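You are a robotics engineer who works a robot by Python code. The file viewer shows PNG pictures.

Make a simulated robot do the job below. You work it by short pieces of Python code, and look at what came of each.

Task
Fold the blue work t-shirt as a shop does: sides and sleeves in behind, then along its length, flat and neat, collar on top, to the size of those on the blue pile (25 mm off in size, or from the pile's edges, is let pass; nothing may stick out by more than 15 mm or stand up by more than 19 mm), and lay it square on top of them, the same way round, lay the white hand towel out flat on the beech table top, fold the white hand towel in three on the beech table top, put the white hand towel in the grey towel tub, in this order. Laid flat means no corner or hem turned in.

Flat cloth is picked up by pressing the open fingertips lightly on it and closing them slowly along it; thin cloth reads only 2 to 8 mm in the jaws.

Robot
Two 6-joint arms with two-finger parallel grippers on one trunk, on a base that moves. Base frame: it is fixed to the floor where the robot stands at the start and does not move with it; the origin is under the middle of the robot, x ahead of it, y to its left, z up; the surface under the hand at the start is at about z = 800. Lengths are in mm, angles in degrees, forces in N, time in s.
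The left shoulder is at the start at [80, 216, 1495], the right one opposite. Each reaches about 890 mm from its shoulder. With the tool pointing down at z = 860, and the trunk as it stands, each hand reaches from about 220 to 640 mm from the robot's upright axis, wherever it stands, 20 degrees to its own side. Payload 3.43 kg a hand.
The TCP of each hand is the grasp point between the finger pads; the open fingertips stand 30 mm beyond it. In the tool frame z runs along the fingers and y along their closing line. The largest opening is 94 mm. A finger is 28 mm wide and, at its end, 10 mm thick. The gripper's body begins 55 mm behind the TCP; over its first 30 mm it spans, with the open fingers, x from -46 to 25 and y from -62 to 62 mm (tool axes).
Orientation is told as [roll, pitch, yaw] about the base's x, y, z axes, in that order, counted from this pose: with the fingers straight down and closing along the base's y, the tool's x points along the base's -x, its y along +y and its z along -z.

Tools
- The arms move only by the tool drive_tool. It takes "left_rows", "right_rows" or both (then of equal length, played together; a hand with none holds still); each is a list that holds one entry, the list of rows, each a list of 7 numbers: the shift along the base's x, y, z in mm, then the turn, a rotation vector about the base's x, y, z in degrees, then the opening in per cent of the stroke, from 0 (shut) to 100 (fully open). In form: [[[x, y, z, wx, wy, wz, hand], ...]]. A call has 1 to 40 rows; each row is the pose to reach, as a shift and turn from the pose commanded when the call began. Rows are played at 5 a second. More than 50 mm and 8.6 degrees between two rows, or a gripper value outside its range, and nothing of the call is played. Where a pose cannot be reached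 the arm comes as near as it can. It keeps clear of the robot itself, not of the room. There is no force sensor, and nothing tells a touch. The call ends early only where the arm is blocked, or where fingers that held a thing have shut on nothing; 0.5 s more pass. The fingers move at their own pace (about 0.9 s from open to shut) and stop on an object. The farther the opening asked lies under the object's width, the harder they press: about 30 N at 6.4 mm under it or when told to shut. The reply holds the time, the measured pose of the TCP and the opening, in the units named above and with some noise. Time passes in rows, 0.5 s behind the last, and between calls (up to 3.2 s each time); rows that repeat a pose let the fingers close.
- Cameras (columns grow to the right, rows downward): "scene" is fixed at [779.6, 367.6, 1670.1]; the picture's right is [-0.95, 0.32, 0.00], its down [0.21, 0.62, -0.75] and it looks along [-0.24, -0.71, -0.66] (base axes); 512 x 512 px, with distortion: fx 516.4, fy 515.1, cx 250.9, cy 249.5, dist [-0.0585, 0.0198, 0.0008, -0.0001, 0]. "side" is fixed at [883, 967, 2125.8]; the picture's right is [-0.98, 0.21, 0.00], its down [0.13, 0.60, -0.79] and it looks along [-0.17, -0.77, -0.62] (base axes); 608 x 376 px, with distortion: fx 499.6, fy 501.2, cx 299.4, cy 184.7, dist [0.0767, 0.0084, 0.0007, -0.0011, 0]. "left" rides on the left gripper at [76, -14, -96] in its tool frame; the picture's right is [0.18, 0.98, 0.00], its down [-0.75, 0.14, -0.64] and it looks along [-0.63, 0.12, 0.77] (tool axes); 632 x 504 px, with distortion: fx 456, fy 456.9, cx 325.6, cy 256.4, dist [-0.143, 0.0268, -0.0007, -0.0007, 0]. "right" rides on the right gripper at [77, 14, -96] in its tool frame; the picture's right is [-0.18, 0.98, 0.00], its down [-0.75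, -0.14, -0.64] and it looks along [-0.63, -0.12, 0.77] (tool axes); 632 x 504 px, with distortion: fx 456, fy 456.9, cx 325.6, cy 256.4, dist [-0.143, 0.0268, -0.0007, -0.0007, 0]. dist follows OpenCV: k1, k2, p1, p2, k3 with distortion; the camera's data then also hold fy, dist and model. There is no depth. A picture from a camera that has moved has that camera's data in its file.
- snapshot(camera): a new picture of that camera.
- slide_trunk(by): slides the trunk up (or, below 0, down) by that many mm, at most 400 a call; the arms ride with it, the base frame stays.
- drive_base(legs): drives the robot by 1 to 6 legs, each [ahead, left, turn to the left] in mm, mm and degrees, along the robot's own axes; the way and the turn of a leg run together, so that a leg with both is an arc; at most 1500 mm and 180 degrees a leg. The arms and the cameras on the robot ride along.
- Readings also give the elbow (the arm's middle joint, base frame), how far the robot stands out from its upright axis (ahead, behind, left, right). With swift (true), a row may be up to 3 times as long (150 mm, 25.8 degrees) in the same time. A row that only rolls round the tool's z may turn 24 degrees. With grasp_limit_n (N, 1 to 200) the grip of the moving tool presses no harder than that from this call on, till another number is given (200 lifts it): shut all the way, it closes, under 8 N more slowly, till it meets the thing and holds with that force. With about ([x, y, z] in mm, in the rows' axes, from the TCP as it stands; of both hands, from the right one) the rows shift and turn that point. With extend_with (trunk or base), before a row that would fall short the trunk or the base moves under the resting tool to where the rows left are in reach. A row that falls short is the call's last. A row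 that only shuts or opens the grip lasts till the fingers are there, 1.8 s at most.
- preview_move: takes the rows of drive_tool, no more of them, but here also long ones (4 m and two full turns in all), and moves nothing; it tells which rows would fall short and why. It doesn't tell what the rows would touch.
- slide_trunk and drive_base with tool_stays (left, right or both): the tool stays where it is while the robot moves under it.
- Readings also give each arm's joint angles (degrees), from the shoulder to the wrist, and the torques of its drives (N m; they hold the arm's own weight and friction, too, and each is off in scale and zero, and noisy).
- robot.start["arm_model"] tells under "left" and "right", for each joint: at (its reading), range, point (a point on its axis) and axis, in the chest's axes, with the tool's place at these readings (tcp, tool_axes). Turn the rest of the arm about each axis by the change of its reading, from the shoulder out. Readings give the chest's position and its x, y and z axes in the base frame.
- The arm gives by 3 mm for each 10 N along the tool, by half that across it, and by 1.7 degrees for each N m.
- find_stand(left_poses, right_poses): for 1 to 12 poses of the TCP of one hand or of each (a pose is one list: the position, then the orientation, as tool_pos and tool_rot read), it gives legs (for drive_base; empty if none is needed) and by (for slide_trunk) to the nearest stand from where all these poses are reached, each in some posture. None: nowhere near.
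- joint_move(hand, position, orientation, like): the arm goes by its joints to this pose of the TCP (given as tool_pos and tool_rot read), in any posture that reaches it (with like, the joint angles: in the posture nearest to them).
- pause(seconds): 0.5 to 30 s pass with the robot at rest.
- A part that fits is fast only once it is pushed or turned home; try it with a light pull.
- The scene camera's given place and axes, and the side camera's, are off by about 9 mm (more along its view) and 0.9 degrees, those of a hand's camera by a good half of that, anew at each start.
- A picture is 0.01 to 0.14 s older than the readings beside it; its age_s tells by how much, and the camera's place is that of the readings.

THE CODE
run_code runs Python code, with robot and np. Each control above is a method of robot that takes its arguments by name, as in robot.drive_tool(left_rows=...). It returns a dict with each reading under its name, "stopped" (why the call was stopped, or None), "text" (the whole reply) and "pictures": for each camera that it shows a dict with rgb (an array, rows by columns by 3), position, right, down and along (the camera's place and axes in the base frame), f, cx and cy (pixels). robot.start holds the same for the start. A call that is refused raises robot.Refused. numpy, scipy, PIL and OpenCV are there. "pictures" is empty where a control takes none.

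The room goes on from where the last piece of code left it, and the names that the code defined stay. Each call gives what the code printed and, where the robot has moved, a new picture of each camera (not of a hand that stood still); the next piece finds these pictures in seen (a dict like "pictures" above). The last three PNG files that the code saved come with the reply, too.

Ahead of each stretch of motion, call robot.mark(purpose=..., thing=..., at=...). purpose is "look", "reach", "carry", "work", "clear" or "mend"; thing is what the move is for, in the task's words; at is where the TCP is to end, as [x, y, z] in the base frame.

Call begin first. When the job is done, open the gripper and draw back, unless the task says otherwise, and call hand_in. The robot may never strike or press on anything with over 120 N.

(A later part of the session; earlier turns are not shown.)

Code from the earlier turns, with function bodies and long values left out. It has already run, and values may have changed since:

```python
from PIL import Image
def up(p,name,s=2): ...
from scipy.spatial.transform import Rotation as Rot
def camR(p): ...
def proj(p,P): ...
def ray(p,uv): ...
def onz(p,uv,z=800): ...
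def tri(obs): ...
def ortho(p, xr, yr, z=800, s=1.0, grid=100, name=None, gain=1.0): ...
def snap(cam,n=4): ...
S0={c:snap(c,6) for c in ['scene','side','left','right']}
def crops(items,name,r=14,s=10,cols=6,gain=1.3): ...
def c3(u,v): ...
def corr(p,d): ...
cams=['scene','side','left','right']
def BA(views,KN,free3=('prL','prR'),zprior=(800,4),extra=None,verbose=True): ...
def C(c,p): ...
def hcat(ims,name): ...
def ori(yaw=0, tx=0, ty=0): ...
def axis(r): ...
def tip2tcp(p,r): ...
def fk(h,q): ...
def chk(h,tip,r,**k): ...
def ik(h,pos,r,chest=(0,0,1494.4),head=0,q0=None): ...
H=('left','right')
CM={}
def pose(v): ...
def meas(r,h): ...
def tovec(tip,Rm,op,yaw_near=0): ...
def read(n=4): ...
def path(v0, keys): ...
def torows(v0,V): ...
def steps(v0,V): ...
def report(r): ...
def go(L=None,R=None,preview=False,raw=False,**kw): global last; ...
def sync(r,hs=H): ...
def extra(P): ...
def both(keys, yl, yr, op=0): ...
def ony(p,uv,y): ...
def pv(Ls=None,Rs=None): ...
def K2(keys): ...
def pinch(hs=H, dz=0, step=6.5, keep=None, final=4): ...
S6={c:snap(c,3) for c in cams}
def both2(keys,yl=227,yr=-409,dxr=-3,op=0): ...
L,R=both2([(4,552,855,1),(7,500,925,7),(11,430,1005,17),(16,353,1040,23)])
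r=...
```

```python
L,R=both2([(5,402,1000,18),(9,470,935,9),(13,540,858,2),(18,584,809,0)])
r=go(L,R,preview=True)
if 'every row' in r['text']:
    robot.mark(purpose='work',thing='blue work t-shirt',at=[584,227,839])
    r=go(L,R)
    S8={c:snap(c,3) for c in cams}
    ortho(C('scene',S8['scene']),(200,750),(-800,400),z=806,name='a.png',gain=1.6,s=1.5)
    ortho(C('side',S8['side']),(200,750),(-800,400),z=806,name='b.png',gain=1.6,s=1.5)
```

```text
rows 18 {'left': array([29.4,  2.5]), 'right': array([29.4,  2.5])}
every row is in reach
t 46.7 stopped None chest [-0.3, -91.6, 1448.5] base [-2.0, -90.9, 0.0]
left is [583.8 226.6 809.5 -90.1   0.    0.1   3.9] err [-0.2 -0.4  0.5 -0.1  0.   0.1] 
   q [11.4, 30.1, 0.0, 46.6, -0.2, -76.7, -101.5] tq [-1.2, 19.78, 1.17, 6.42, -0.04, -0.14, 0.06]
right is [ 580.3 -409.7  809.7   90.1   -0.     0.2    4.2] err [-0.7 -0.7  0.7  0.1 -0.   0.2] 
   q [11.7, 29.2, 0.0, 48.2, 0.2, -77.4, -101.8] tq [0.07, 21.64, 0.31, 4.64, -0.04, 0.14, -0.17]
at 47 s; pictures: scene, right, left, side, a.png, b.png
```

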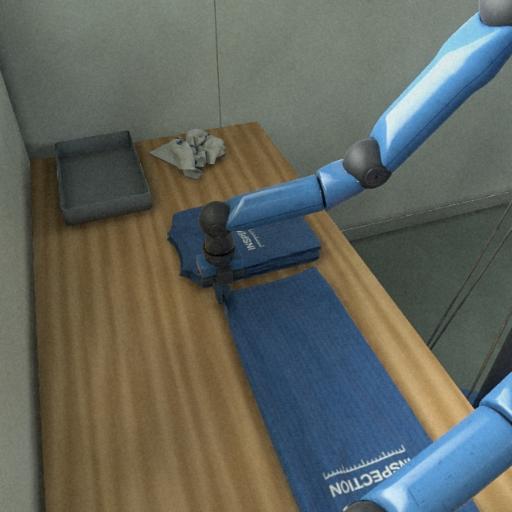

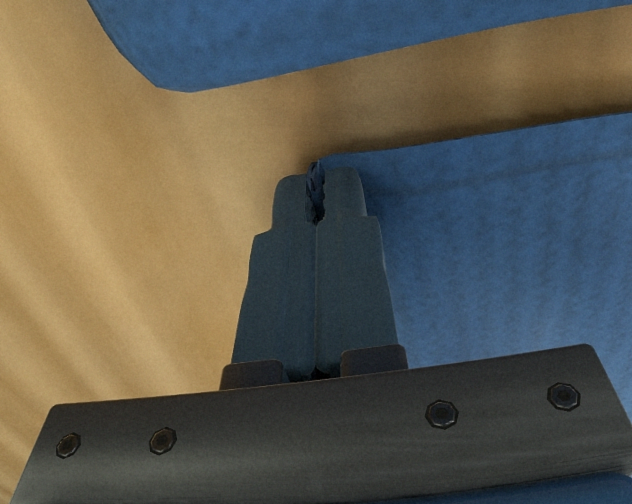

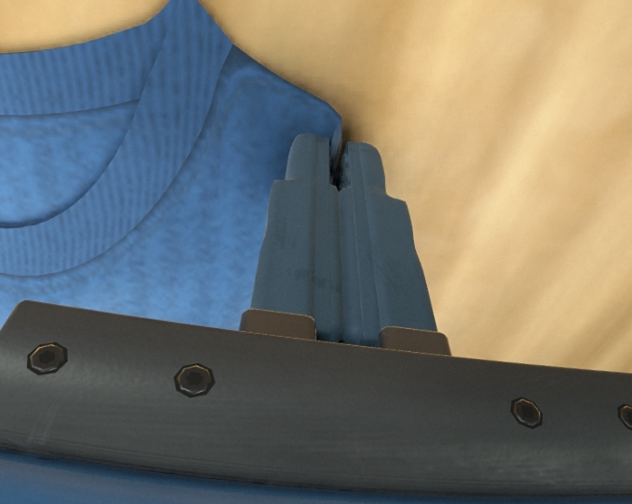

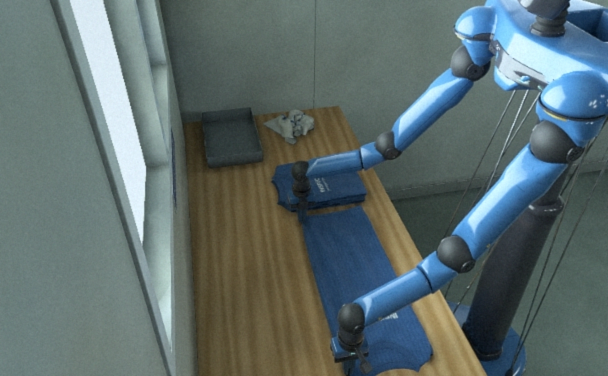

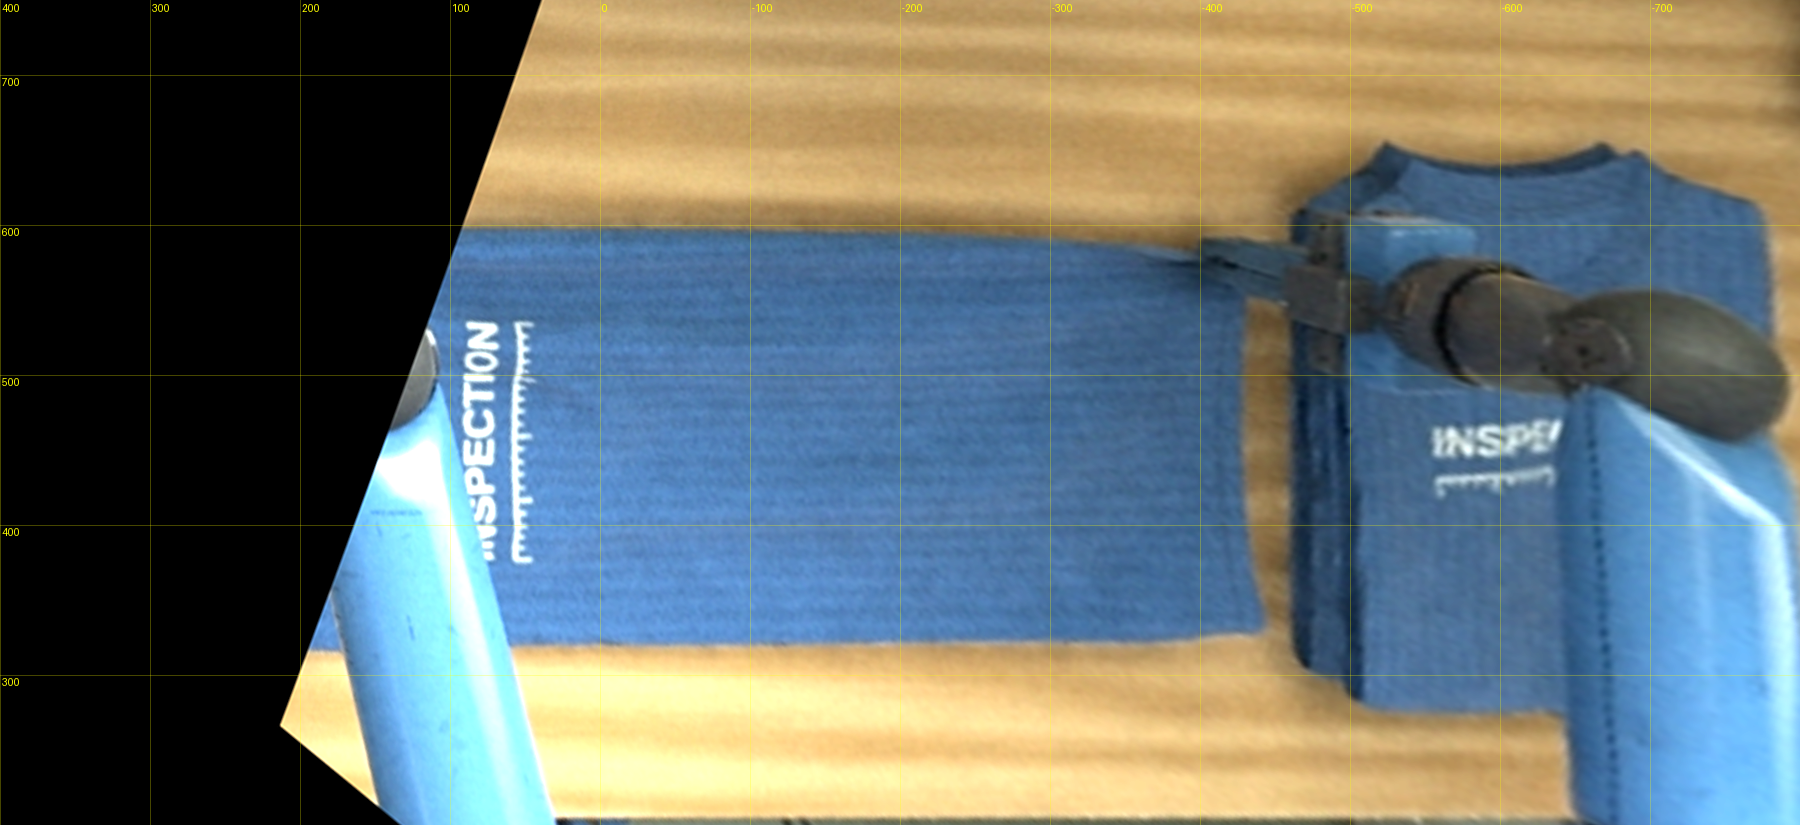

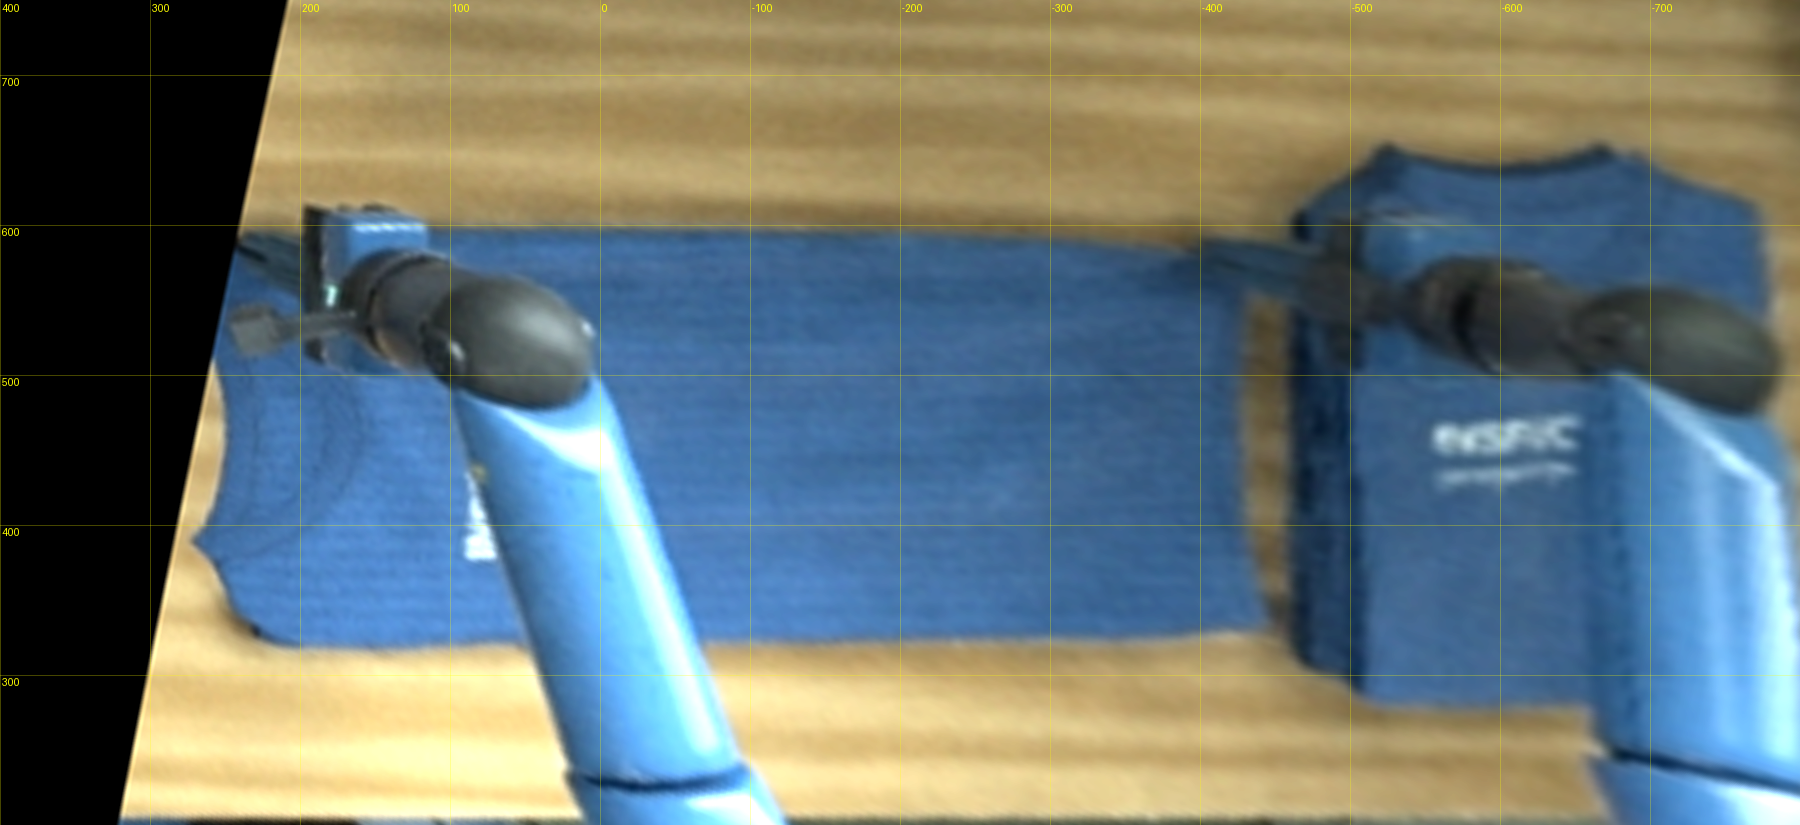

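```python
# fast analytic-style feasibility through numeric IK, over stands
def feas(h,tip,r,ch,hd):
    q,e,el=ik(h,tip2tcp(tip,r),r,chest=ch,head=hd)
    return e<.5 and q[3]>20,q,el
pathL=[(-95,803),(-45,900),(30,1000),(90,1090),(105,1165)]
for base,hd in [((0,-92),0),((0,-250),25),((0,-330),35),((0,-400),40),((-40,-330),40),((0,-420),50)]:
  for cz in (1400,1440,1505):
    ch=(*base,cz); s=''
    for y,z in pathL:
        oks=[]
        for h,x in (('left',364),('right',555)):
            ts=[0] if z<810 else [-45,-20,0,20,40,60,75]
            oks.append([t for t in ts if feas(h,(x,y,z),ori(0,0,t),ch,hd)[0]])
        s+=f' z{z}:L{oks[0][:1]+oks[0][-1:]}R{oks[1][:1]+oks[1][-1:]}'
    print(base,hd,cz,s)
```

```text
(0, -92) 0 1400  z803:L[0, 0]R[0, 0] z900:L[-45, 0]R[-20, 75] z1000:L[]R[-20, 75] z1090:L[]R[-20, 75] z1165:L[]R[40, 75]
(0, -92) 0 1440  z803:L[0, 0]R[0, 0] z900:L[-45, 0]R[-20, 75] z1000:L[]R[-20, 75] z1090:L[]R[0, 75] z1165:L[]R[20, 75]
(0, -92) 0 1505  z803:L[0, 0]R[] z900:L[-45, 60]R[0, 40] z1000:L[-45, 0]R[0, 75] z1090:L[]R[0, 75] z1165:L[]R[0, 75]
(0, -250) 25 1400  z803:L[0, 0]R[0, 0] z900:L[-45, 40]R[-20, 75] z1000:L[]R[-20, 75] z1090:L[75, 75]R[0, 75] z1165:L[75, 75]R[20, 75]
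(0, -250) 25 1440  z803:L[0, 0]R[0, 0] z900:L[-45, 75]R[-20, 75] z1000:L[60, 75]R[0, 75] z1090:L[60, 75]R[0, 75] z1165:L[75, 75]R[0, 75]
(0, -250) 25 1505  z803:L[0, 0]R[] z900:L[-45, 60]R[0, 60] z1000:L[-20, 75]R[0, 75] z1090:L[40, 75]R[0, 75] z1165:L[60, 75]R[0, 75]
(0, -330) 35 1400  z803:L[0, 0]R[0, 0] z900:L[-45, 75]R[-20, 75] z1000:L[40, 75]R[0, 75] z1090:L[60, 75]R[0, 75] z1165:L[60, 75]R[0, 75]
(0, -330) 35 1440  z803:L[0, 0]R[0, 0] z900:L[-45, 75]R[0, 75] z1000:L[20, 75]R[0, 75] z1090:L[40, 75]R[0, 75] z1165:L[60, 75]R[0, 75]
(0, -330) 35 1505  z803:L[0, 0]R[] z900:L[-45, 60]R[0, 60] z1000:L[-45, 75]R[0, 75] z1090:L[20, 75]R[20, 75] z1165:L[40, 75]R[0, 75]
(0, -400) 40 1400  z803:L[0, 0]R[0, 0] z900:L[-45, 75]R[0, 75] z1000:L[40, 75]R[0, 75] z1090:L[40, 75]R[20, 75] z1165:L[60, 75]R[20, 75]
(0, -400) 40 1440  z803:L[0, 0]R[0, 0] z900:L[-45, 75]R[0, 75] z1000:L[20, 75]R[0, 75] z1090:L[40, 75]R[20, 75] z1165:L[40, 75]R[20, 75]
(0, -400) 40 1505  z803:L[0, 0]R[] z900:L[-20, 60]R[20, 60] z1000:L[-45, 75]R[20, 75] z1090:L[20, 75]R[20, 75] z1165:L[40, 75]R[20, 75]
(-40, -330) 40 1400  z803:L[0, 0]R[0, 0] z900:L[-45, 75]R[-20, 75] z1000:L[40, 75]R[0, 75] z1090:L[40, 75]R[0, 75] z1165:L[60, 75]R[0, 75]
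(-40, -330) 40 1440  z803:L[0, 0]R[0, 0] z900:L[-45, 60]R[0, 75] z1000:L[0, 75]R[0, 75] z1090:L[40, 75]R[0, 75] z1165:L[60, 75]R[0, 75]
(-40, -330) 40 1505  z803:L[0, 0]R[] z900:L[-20, 40]R[0, 60] z1000:L[-45, 75]R[0, 75] z1090:L[20, 75]R[20, 75] z1165:L[40, 75]R[20, 75]
(0, -420) 50 1400  z803:L[0, 0]R[0, 0] z900:L[-45, 75]R[0, 75] z1000:L[-45, 75]R[0, 75] z1090:L[40, 75]R[0, 75] z1165:L[40, 75]R[20, 75]
(0, -420) 50 1440  z803:L[0, 0]R[0, 0] z900:L[-20, 75]R[0, 75] z1000:L[-20, 75]R[0, 75] z1090:L[20, 75]R[20, 75] z1165:L[40, 75]R[20, 75]
(0, -420) 50 1505  z803:L[0, 0]R[] z900:L[-20, 40]R[0, 75] z1000:L[-20, 75]R[20, 75] z1090:L[-20, 75]R[20, 75] z1165:L[20, 75]R[20, 75]
at 47 s; pictures: none, as the robot has not moved
```

```python
ps=C('side',S0['side']); pc=C('scene',S0['scene'])
def plane(p,a,b):
    d=ray(p,[a,b]); n=np.cross(d[0],d[1]); return n/np.linalg.norm(n),p['position']
def line_at(pl1,pl2,z):
    A=np.array([pl1[0],pl2[0],[0,0,1]]); b=np.array([pl1[0]@pl1[1],pl2[0]@pl2[1],z]); return np.linalg.solve(A,b)
im=Image.fromarray(S0['side']['rgb']).crop((400,60,608,376)).resize((208*4,316*4),Image.LANCZOS)
im2=Image.fromarray(S8['side']['rgb']).crop((400,60,608,376)).resize((208*4,316*4),Image.LANCZOS)
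hcat([im.point(lambda v:min(255,int(v*1.6))),im2.point(lambda v:min(255,int(v*1.6)))],'a.png')
for z in (100,200,300): print(z,onz(ps,[c3(1372,958),c3(1445,975),c3(1580,1045),c3(1618,1120)],z))
A=plane(pc,c3(1345,1120),c3(1445,968))
for nm,B in [('r1',plane(ps,c3(1318,866),c3(1612,277))),('r2',plane(ps,c3(1372,955),c3(1658,272)))]:
    print(nm,[line_at(A,B,z) for z in (200,800,1350)])
```

```text
100 [[-163.4 -317.8  100. ]
 [-260.4 -266.3  100. ]
 [-395.4 -115.5  100. ]
 [-379.6    2.8  100. ]]
200 [[-111.8 -254.1  200. ]
 [-204.  -205.1  200. ]
 [-332.4  -61.8  200. ]
 [-317.4   50.7  200. ]]
300 [[ -60.3 -190.3  300. ]
 [-147.6 -143.9  300. ]
 [-269.3   -8.1  300. ]
 [-255.1   98.6  300. ]]
r1 [array([ 139.4, -170.6,  200. ]), array([  62.8, -141.5,  800. ]), array([  -7.3, -114.8, 1350. ])]
r2 [array([-235.5, -391.3,  200. ]), array([-178.4, -283.5,  800. ]), array([-126.1, -184.7, 1350. ])]
at 47 s; pictures: a.png
```

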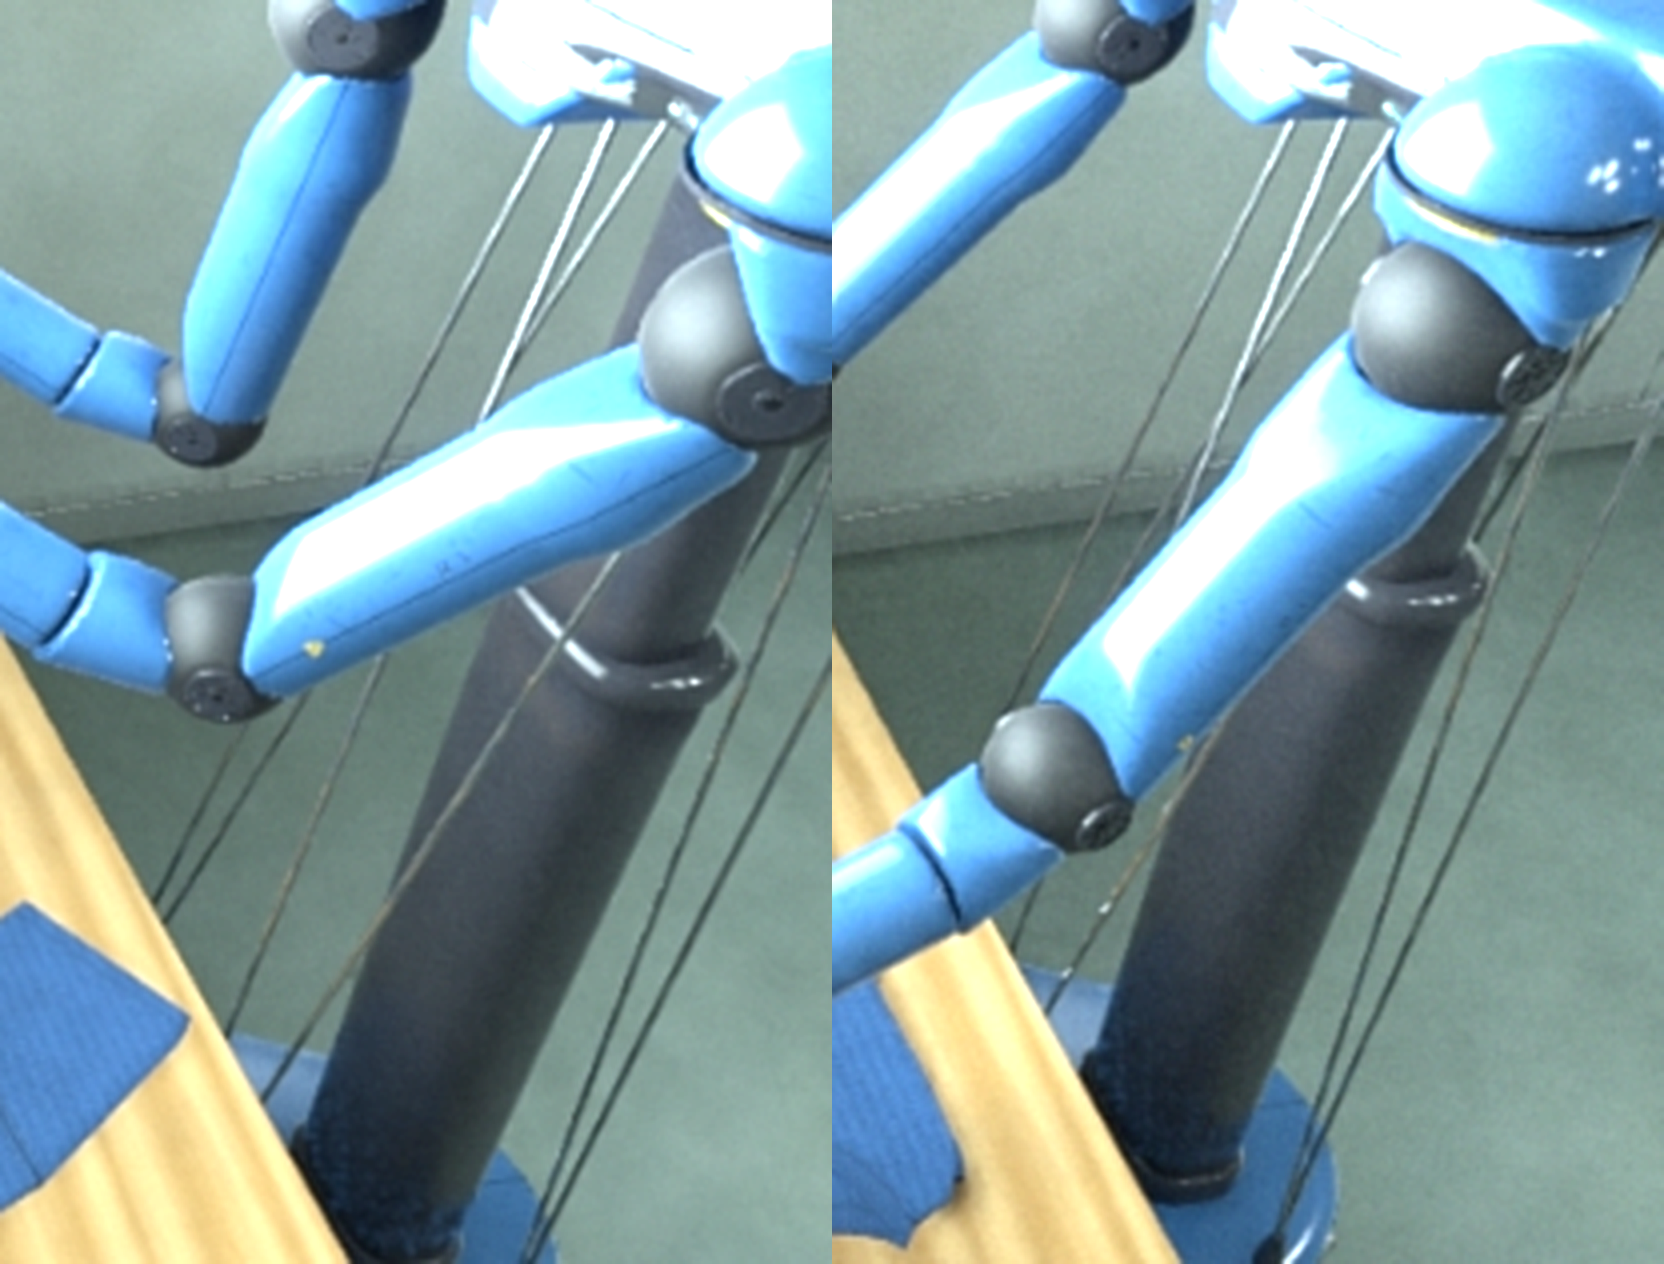

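```python
Lk=[(1,[584,227,809,-90,0,0,16]),(3,[596,227,812,-90,0,0,32]),(5,[611,227,818,-90,0,0,36]),(8,[612,222,865,-90,0,0,40]),(14,[545,60,915,-65,0,0,50]),(20,[473,-91,905,-40,0,0,60])]
Rk=[(1,[581,-409,809,90,0,0,16]),(3,[593,-409,812,90,0,0,32]),(5,[608,-409,818,90,0,0,36]),(8,[609,-406,865,90,0,0,40]),(14,[615,-310,910,115,0,0,50]),(20,[619,-214,905,140,0,0,60])]
r=go(Lk,Rk,preview=True)
if 'every row' in r['text']:
    robot.mark(purpose='clear',thing='blue work t-shirt',at=[473,-91,935])
    r=go(Lk,Rk)
    S9={c:snap(c,4) for c in cams}
    ortho(C('scene',S9['scene']),(200,750),(-800,400),z=806,name='a.png',gain=1.6,s=1.5)
    ortho(C('side',S9['side']),(200,750),(-800,400),z=806,name='b.png',gain=1.6,s=1.5)
```

```text
rows 20 {'left': array([38.4,  5.4]), 'right': array([21.8,  5.4])}
every row is in reach
t 56.4 stopped None chest [0.4, -91.9, 1448.4] base [-1.9, -90.9, 0.0]
left is [473.1 -91.9 904.3 -39.8   0.3   0.   61. ] err [ 0.1 -0.9 -0.7  0.2  0.3  0. ] 
   q [-28.8, 14.9, 0.0, 87.4, -0.1, -102.1, -11.0] tq [-1.45, 16.57, 1.16, 6.93, 0.08, -0.11, 0.07]
right is [ 618.5 -214.4  905.   139.7   -0.1   -0.1   58.3] err [-0.5 -0.4  0.  -0.3 -0.1 -0.1] 
   q [-9.8, 32.9, 0.0, 59.5, -0.1, -92.4, -129.9] tq [-0.32, 23.74, 0.42, 5.69, 0.01, -0.06, -0.1]
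at 56 s; pictures: scene, right, left, side, a.png, b.png
```

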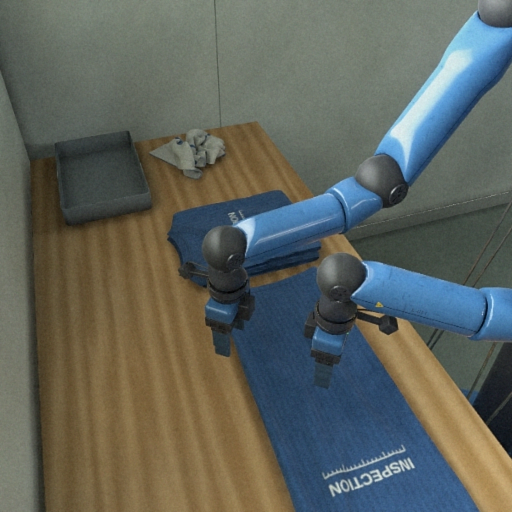

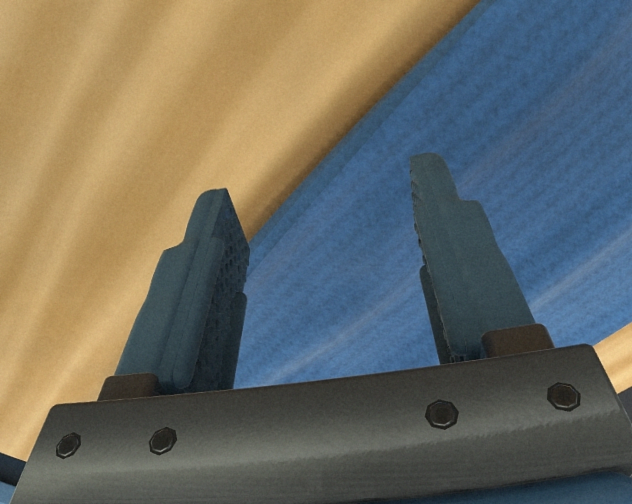

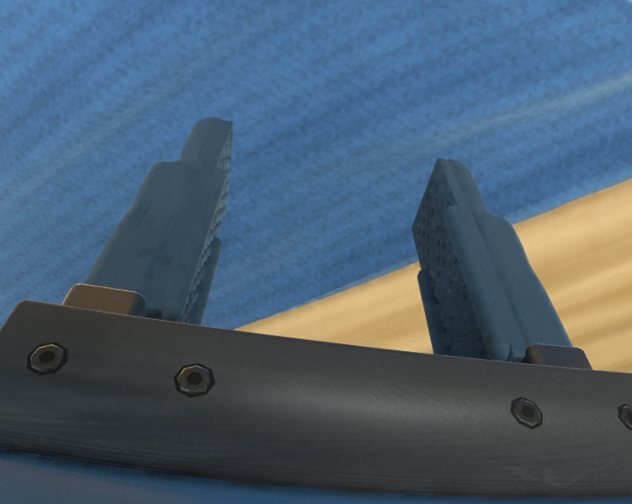

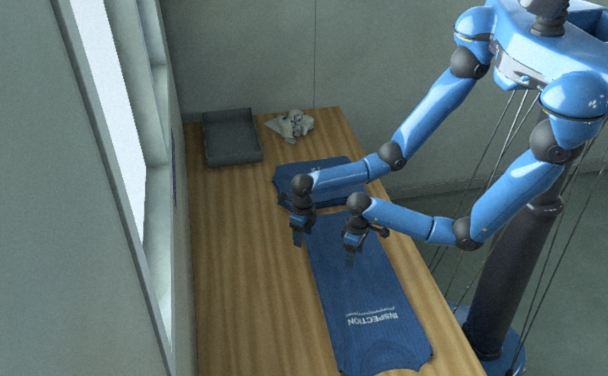

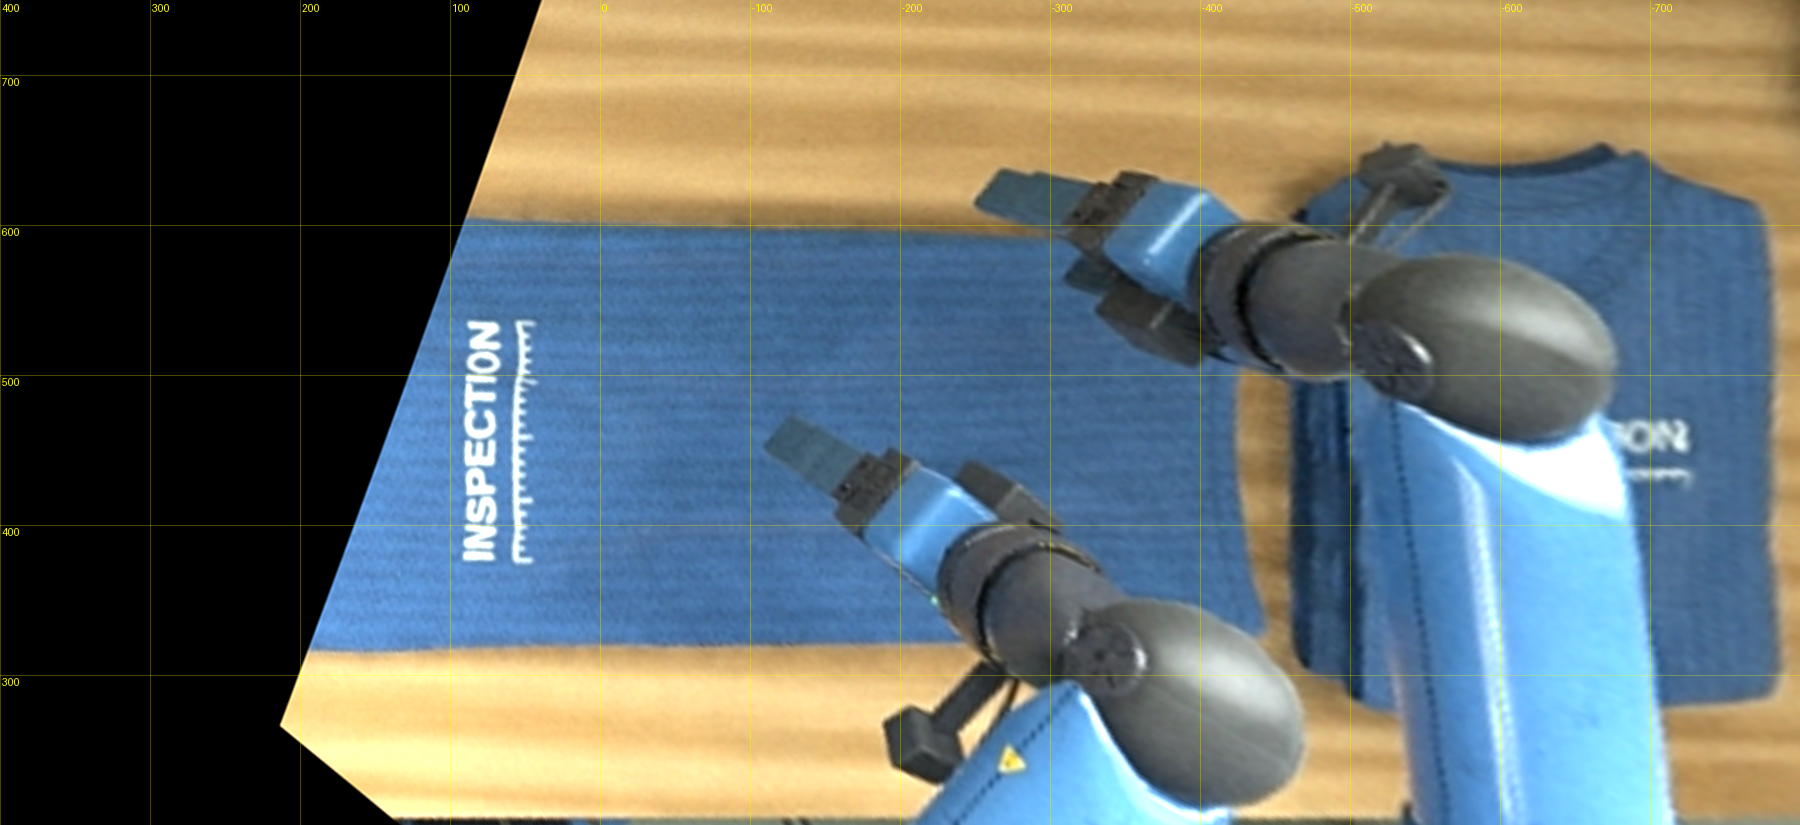

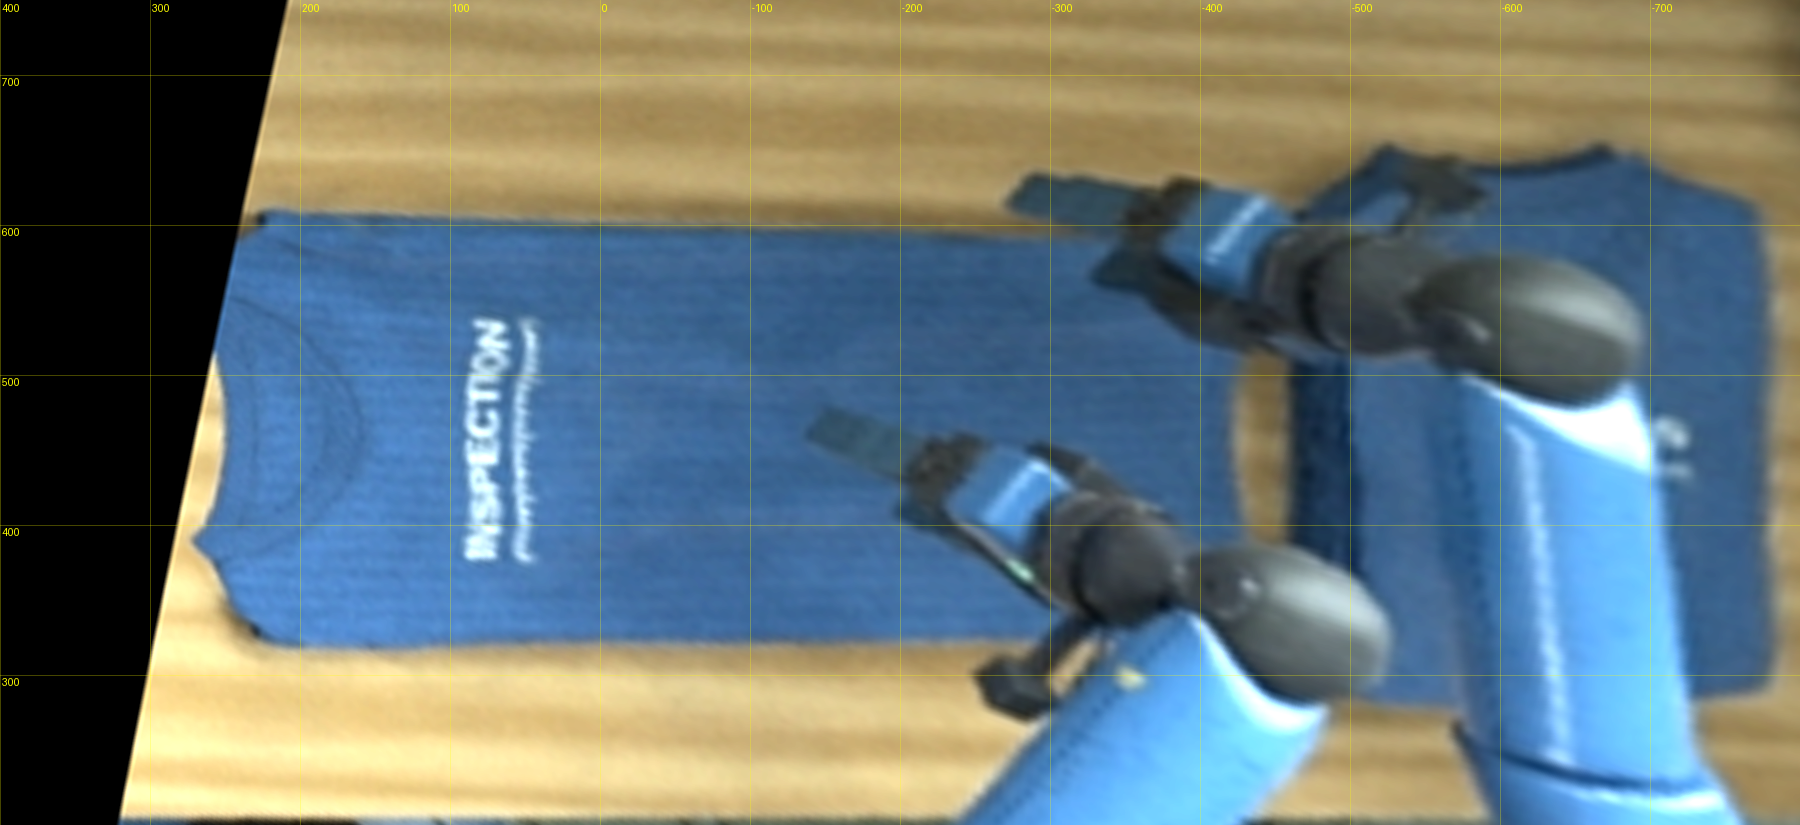

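```python
def leg_to(r,x,y,hd):
    x0,y0,h0=r['robot x, y, heading']; th=np.radians(hd-h0)
    d=Rot.from_euler('z',-h0,degrees=True).apply([x-x0,y-y0,0])
    k=1 if abs(th)<1e-4 else (th/2)/np.sin(th/2)
    v=k*Rot.from_euler('z',-th/2).apply(d); return [float(v[0]),float(v[1]),float(hd-h0)]
def resync(r,dyaw=0):
    for h in H:
        CM[h][3]+=dyaw
    sync(r); print({h:CM[h].round(1) for h in H})
robot.mark(purpose='reach',thing='blue work t-shirt',at=[364,-95,935])
lg=leg_to(last,-2,-400,40); print(lg)
r=robot.drive_base(legs=[lg]); print(r['text']); resync(r,40); last=r
```

```text
[-107.9921594124768, -296.4076159080928, 40.0]
clock: 59.4
left_tool_pos: [362.3, -97.6, 934.5]
left_tool_rot: [-0.1, 0.0, 0.0]
left_grip_width: 61.0
left_joint angles: [-28.7, 15.0, 0.0, 87.3, 0.2, -102.3, -11.2]
left_joint torques: [-1.78, 16.67, 1.13, 6.91, 0.0, -0.09, 0.12]
left_elbow: [50.0, -158.0, 1108.0]
right_tool_pos: [552.9, -98.8, 935.1]
right_tool_rot: [0.1, 0.0, 179.5]
right_grip_width: 58.3
right_joint angles: [-9.8, 32.8, 0.0, 59.5, -0.1, -92.4, -129.9]
right_joint torques: [-0.72, 24.0, 0.12, 5.82, 0.03, -0.05, -0.13]
right_elbow: [346.0, -341.0, 1164.0]
trunk travel left (down, up): [-780.0, 60.0]
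robot x, y, heading: [-2.7, -399.1, 39.6]
stands out: [690.0, 390.0, 340.0, 340.0]
chest position: [-0.2, -401.0, 1448.4]
chest axes: [[0.7681, 0.6404, 0.0002], [-0.6404, 0.7681, 0.0011], [0.0006, -0.0009, 1.0]]
{'left': array([362.3, -97.7, 904.5,   0. ,   0. ,  -0.1,  60. ]), 'right': array([552.9, -98.9, 905.1, 179.5,  -0. ,  -0.1,  60. ])}
at 59 s; pictures: scene, right, left, side
```

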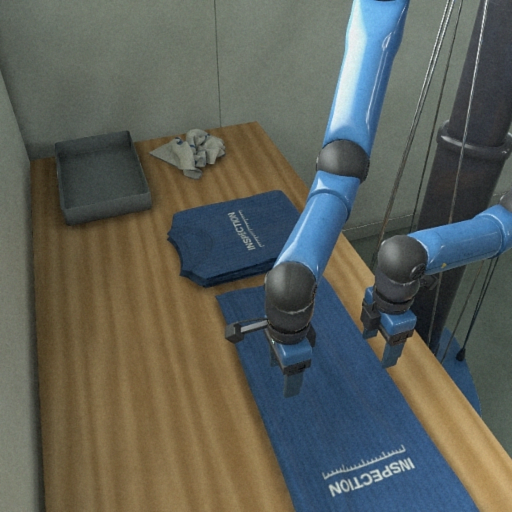

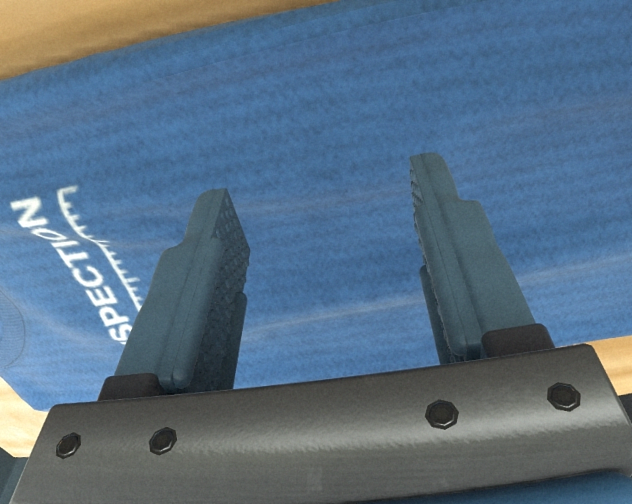

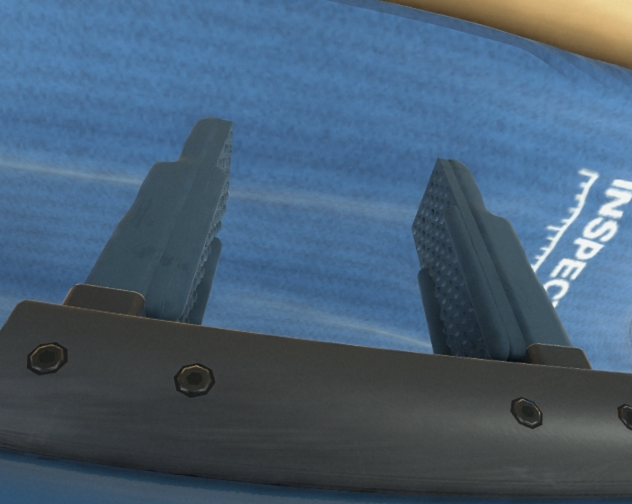

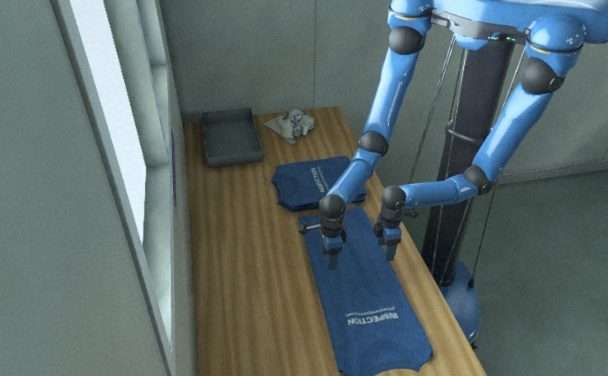

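```python
S10={c:snap(c,4) for c in cams}
a=ortho(C('left',S10['left']),(280,660),(-450,300),z=807,s=2,grid=50,gain=1.1);b=ortho(C('right',S10['right']),(280,660),(-450,300),z=807,s=2,grid=50,gain=1.1)
def vcat(ims,name):
    I=Image.new('RGB',(max(i.width for i in ims),sum(i.height for i in ims))); y=0
    for i in ims: I.paste(i,(0,y)); y+=i.height
    I.save(name)
vcat([a,b],'a.png')
ortho(C('scene',S10['scene']),(280,660),(-500,300),z=807,s=2,grid=50,gain=1.6,name='b.png')
print(S10['left']['position'],seen['left']['position'])
```

```text
[ 285.4 -112.  1031.2] [ 285.4 -112.  1031.2]
at 59 s; pictures: a.png, b.png
```

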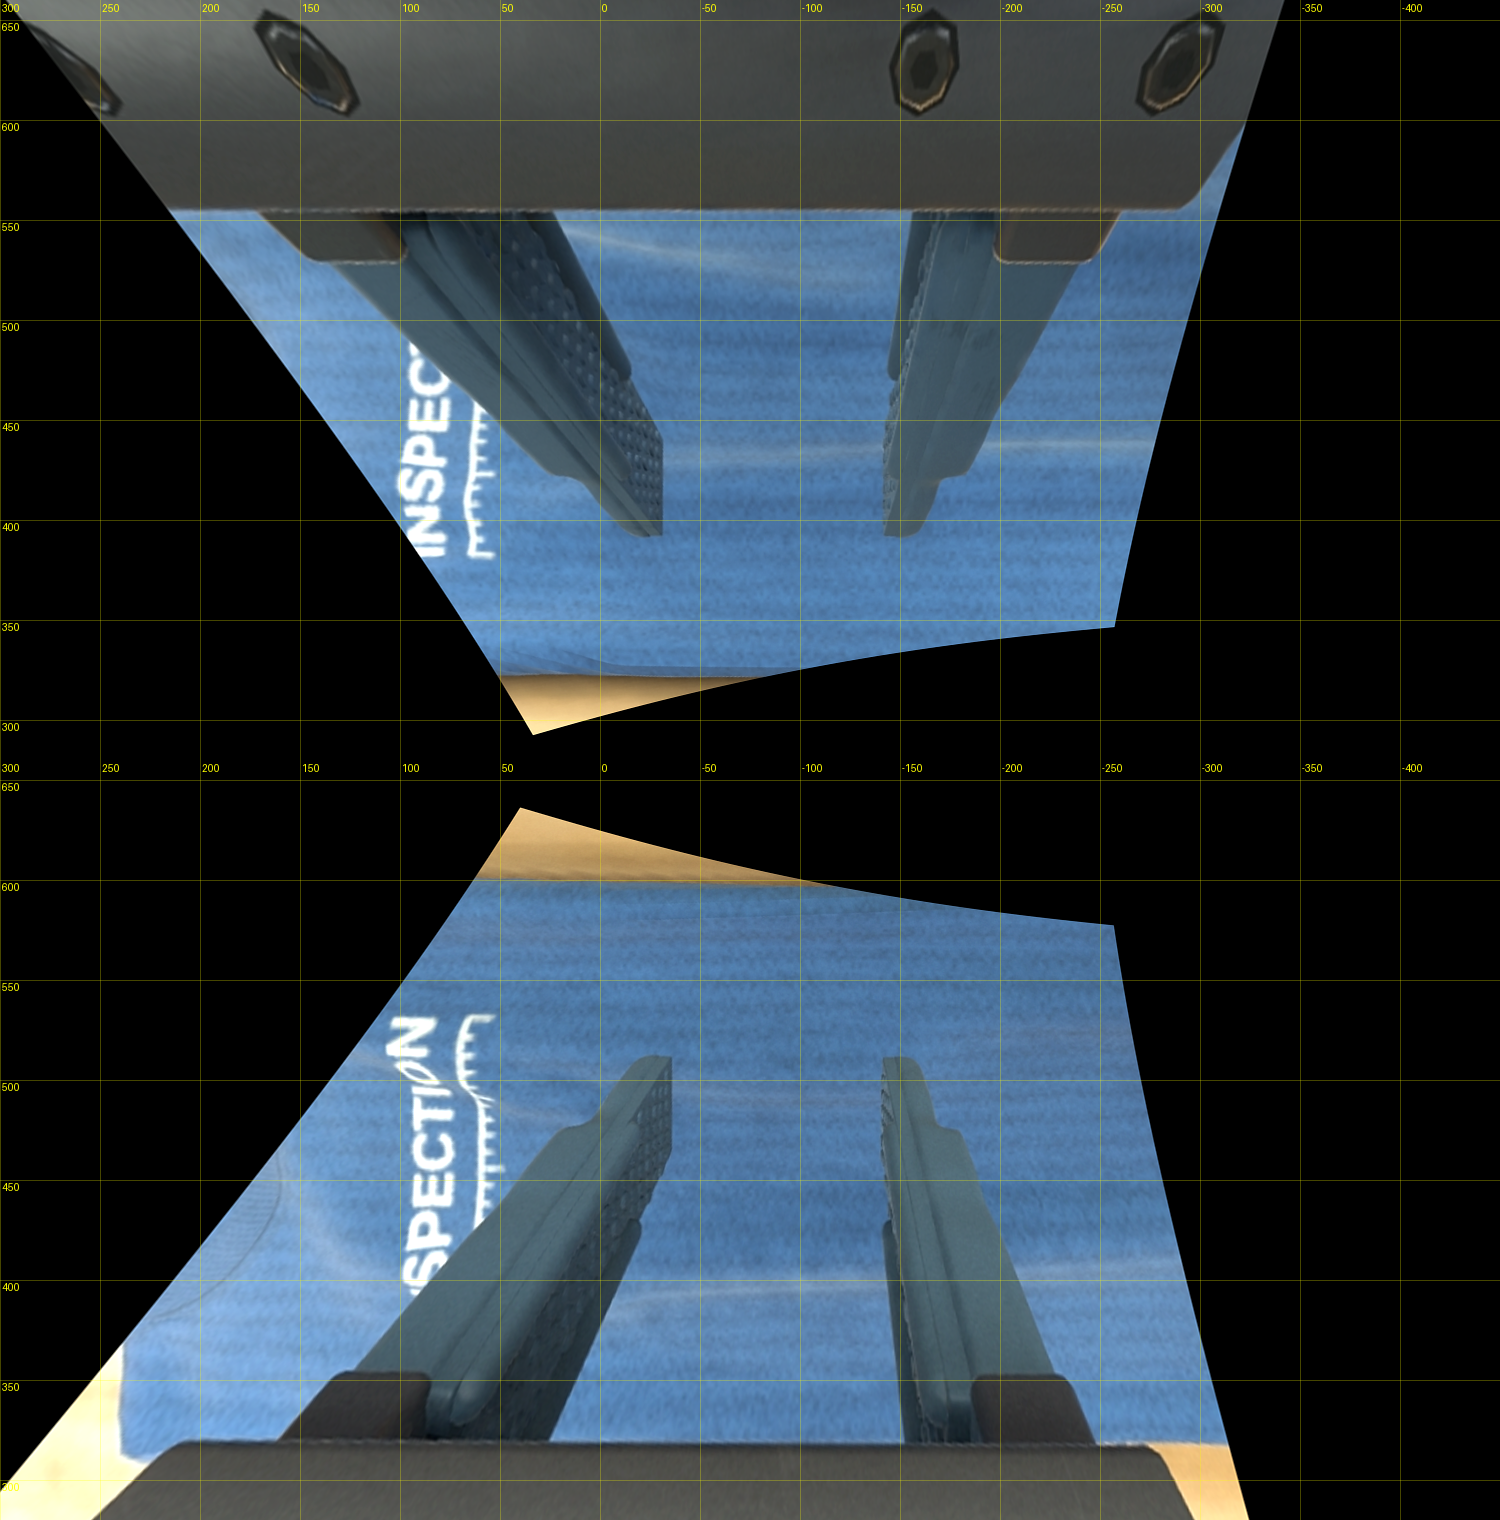

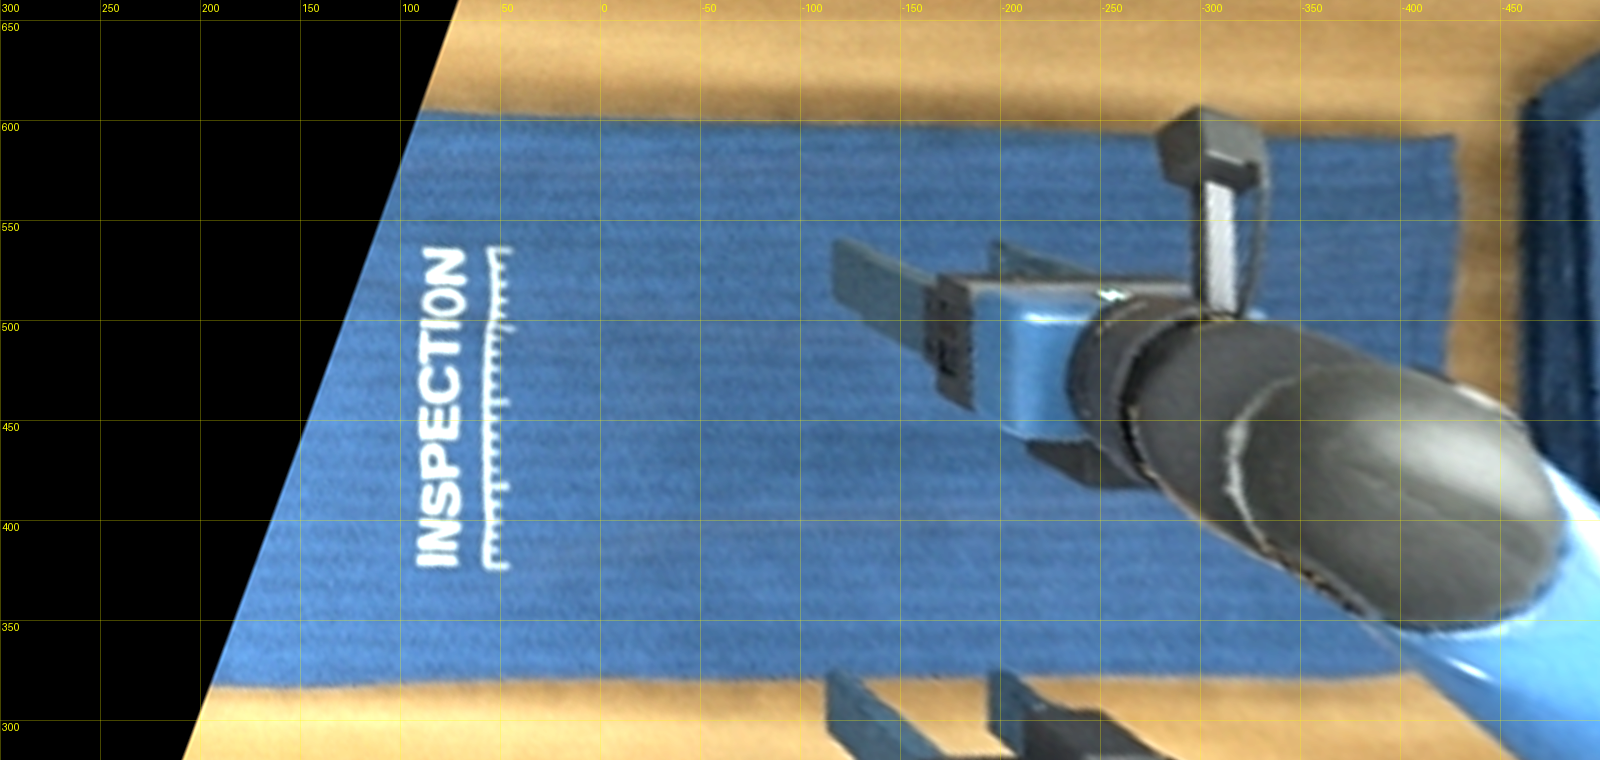

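```python
robot.mark(purpose='reach',thing='blue work t-shirt',at=[364,-96,833])
Lk=[(6,[364,-97,816,0,0,0,60]),(9,[364,-97,802.5,0,0,0,60])];Rk=[(6,[555,-97,816,180,0,0,60]),(9,[555,-97,802.5,180,0,0,60])]
r=go(Lk,Rk,preview=True)
if 'every row' in r['text']: r=go(Lk,Rk)
```

```text
rows 9 {'left': array([20.4,  0. ]), 'right': array([20.6,  0.1])}
every row is in reach
t 61.8 stopped None chest [-1.6, -400.2, 1448.5] base [-2.7, -399.0, 39.6]
left is [364.2 -96.3 804.7  -0.1  -0.   -0.1  59.7] err [ 0.2  0.7  2.2 -0.1 -0.  -0.1] 
   q [-28.6, 16.6, 0.0, 66.9, 0.1, -83.6, -11.3] tq [-1.45, 14.96, 1.11, 5.08, 0.03, 0.1, 0.11]
right is [554.3 -96.3 805.4 180.    0.2   0.   58.5] err [-0.7  0.7  2.9  0.   0.2  0. ] 
   q [-9.8, 47.2, 0.0, 13.1, -0.1, -60.2, -130.3] tq [-0.75, 23.94, 0.31, 3.08, 0.17, -0.13, -0.05]
at 62 s; pictures: scene, right, left, side
```

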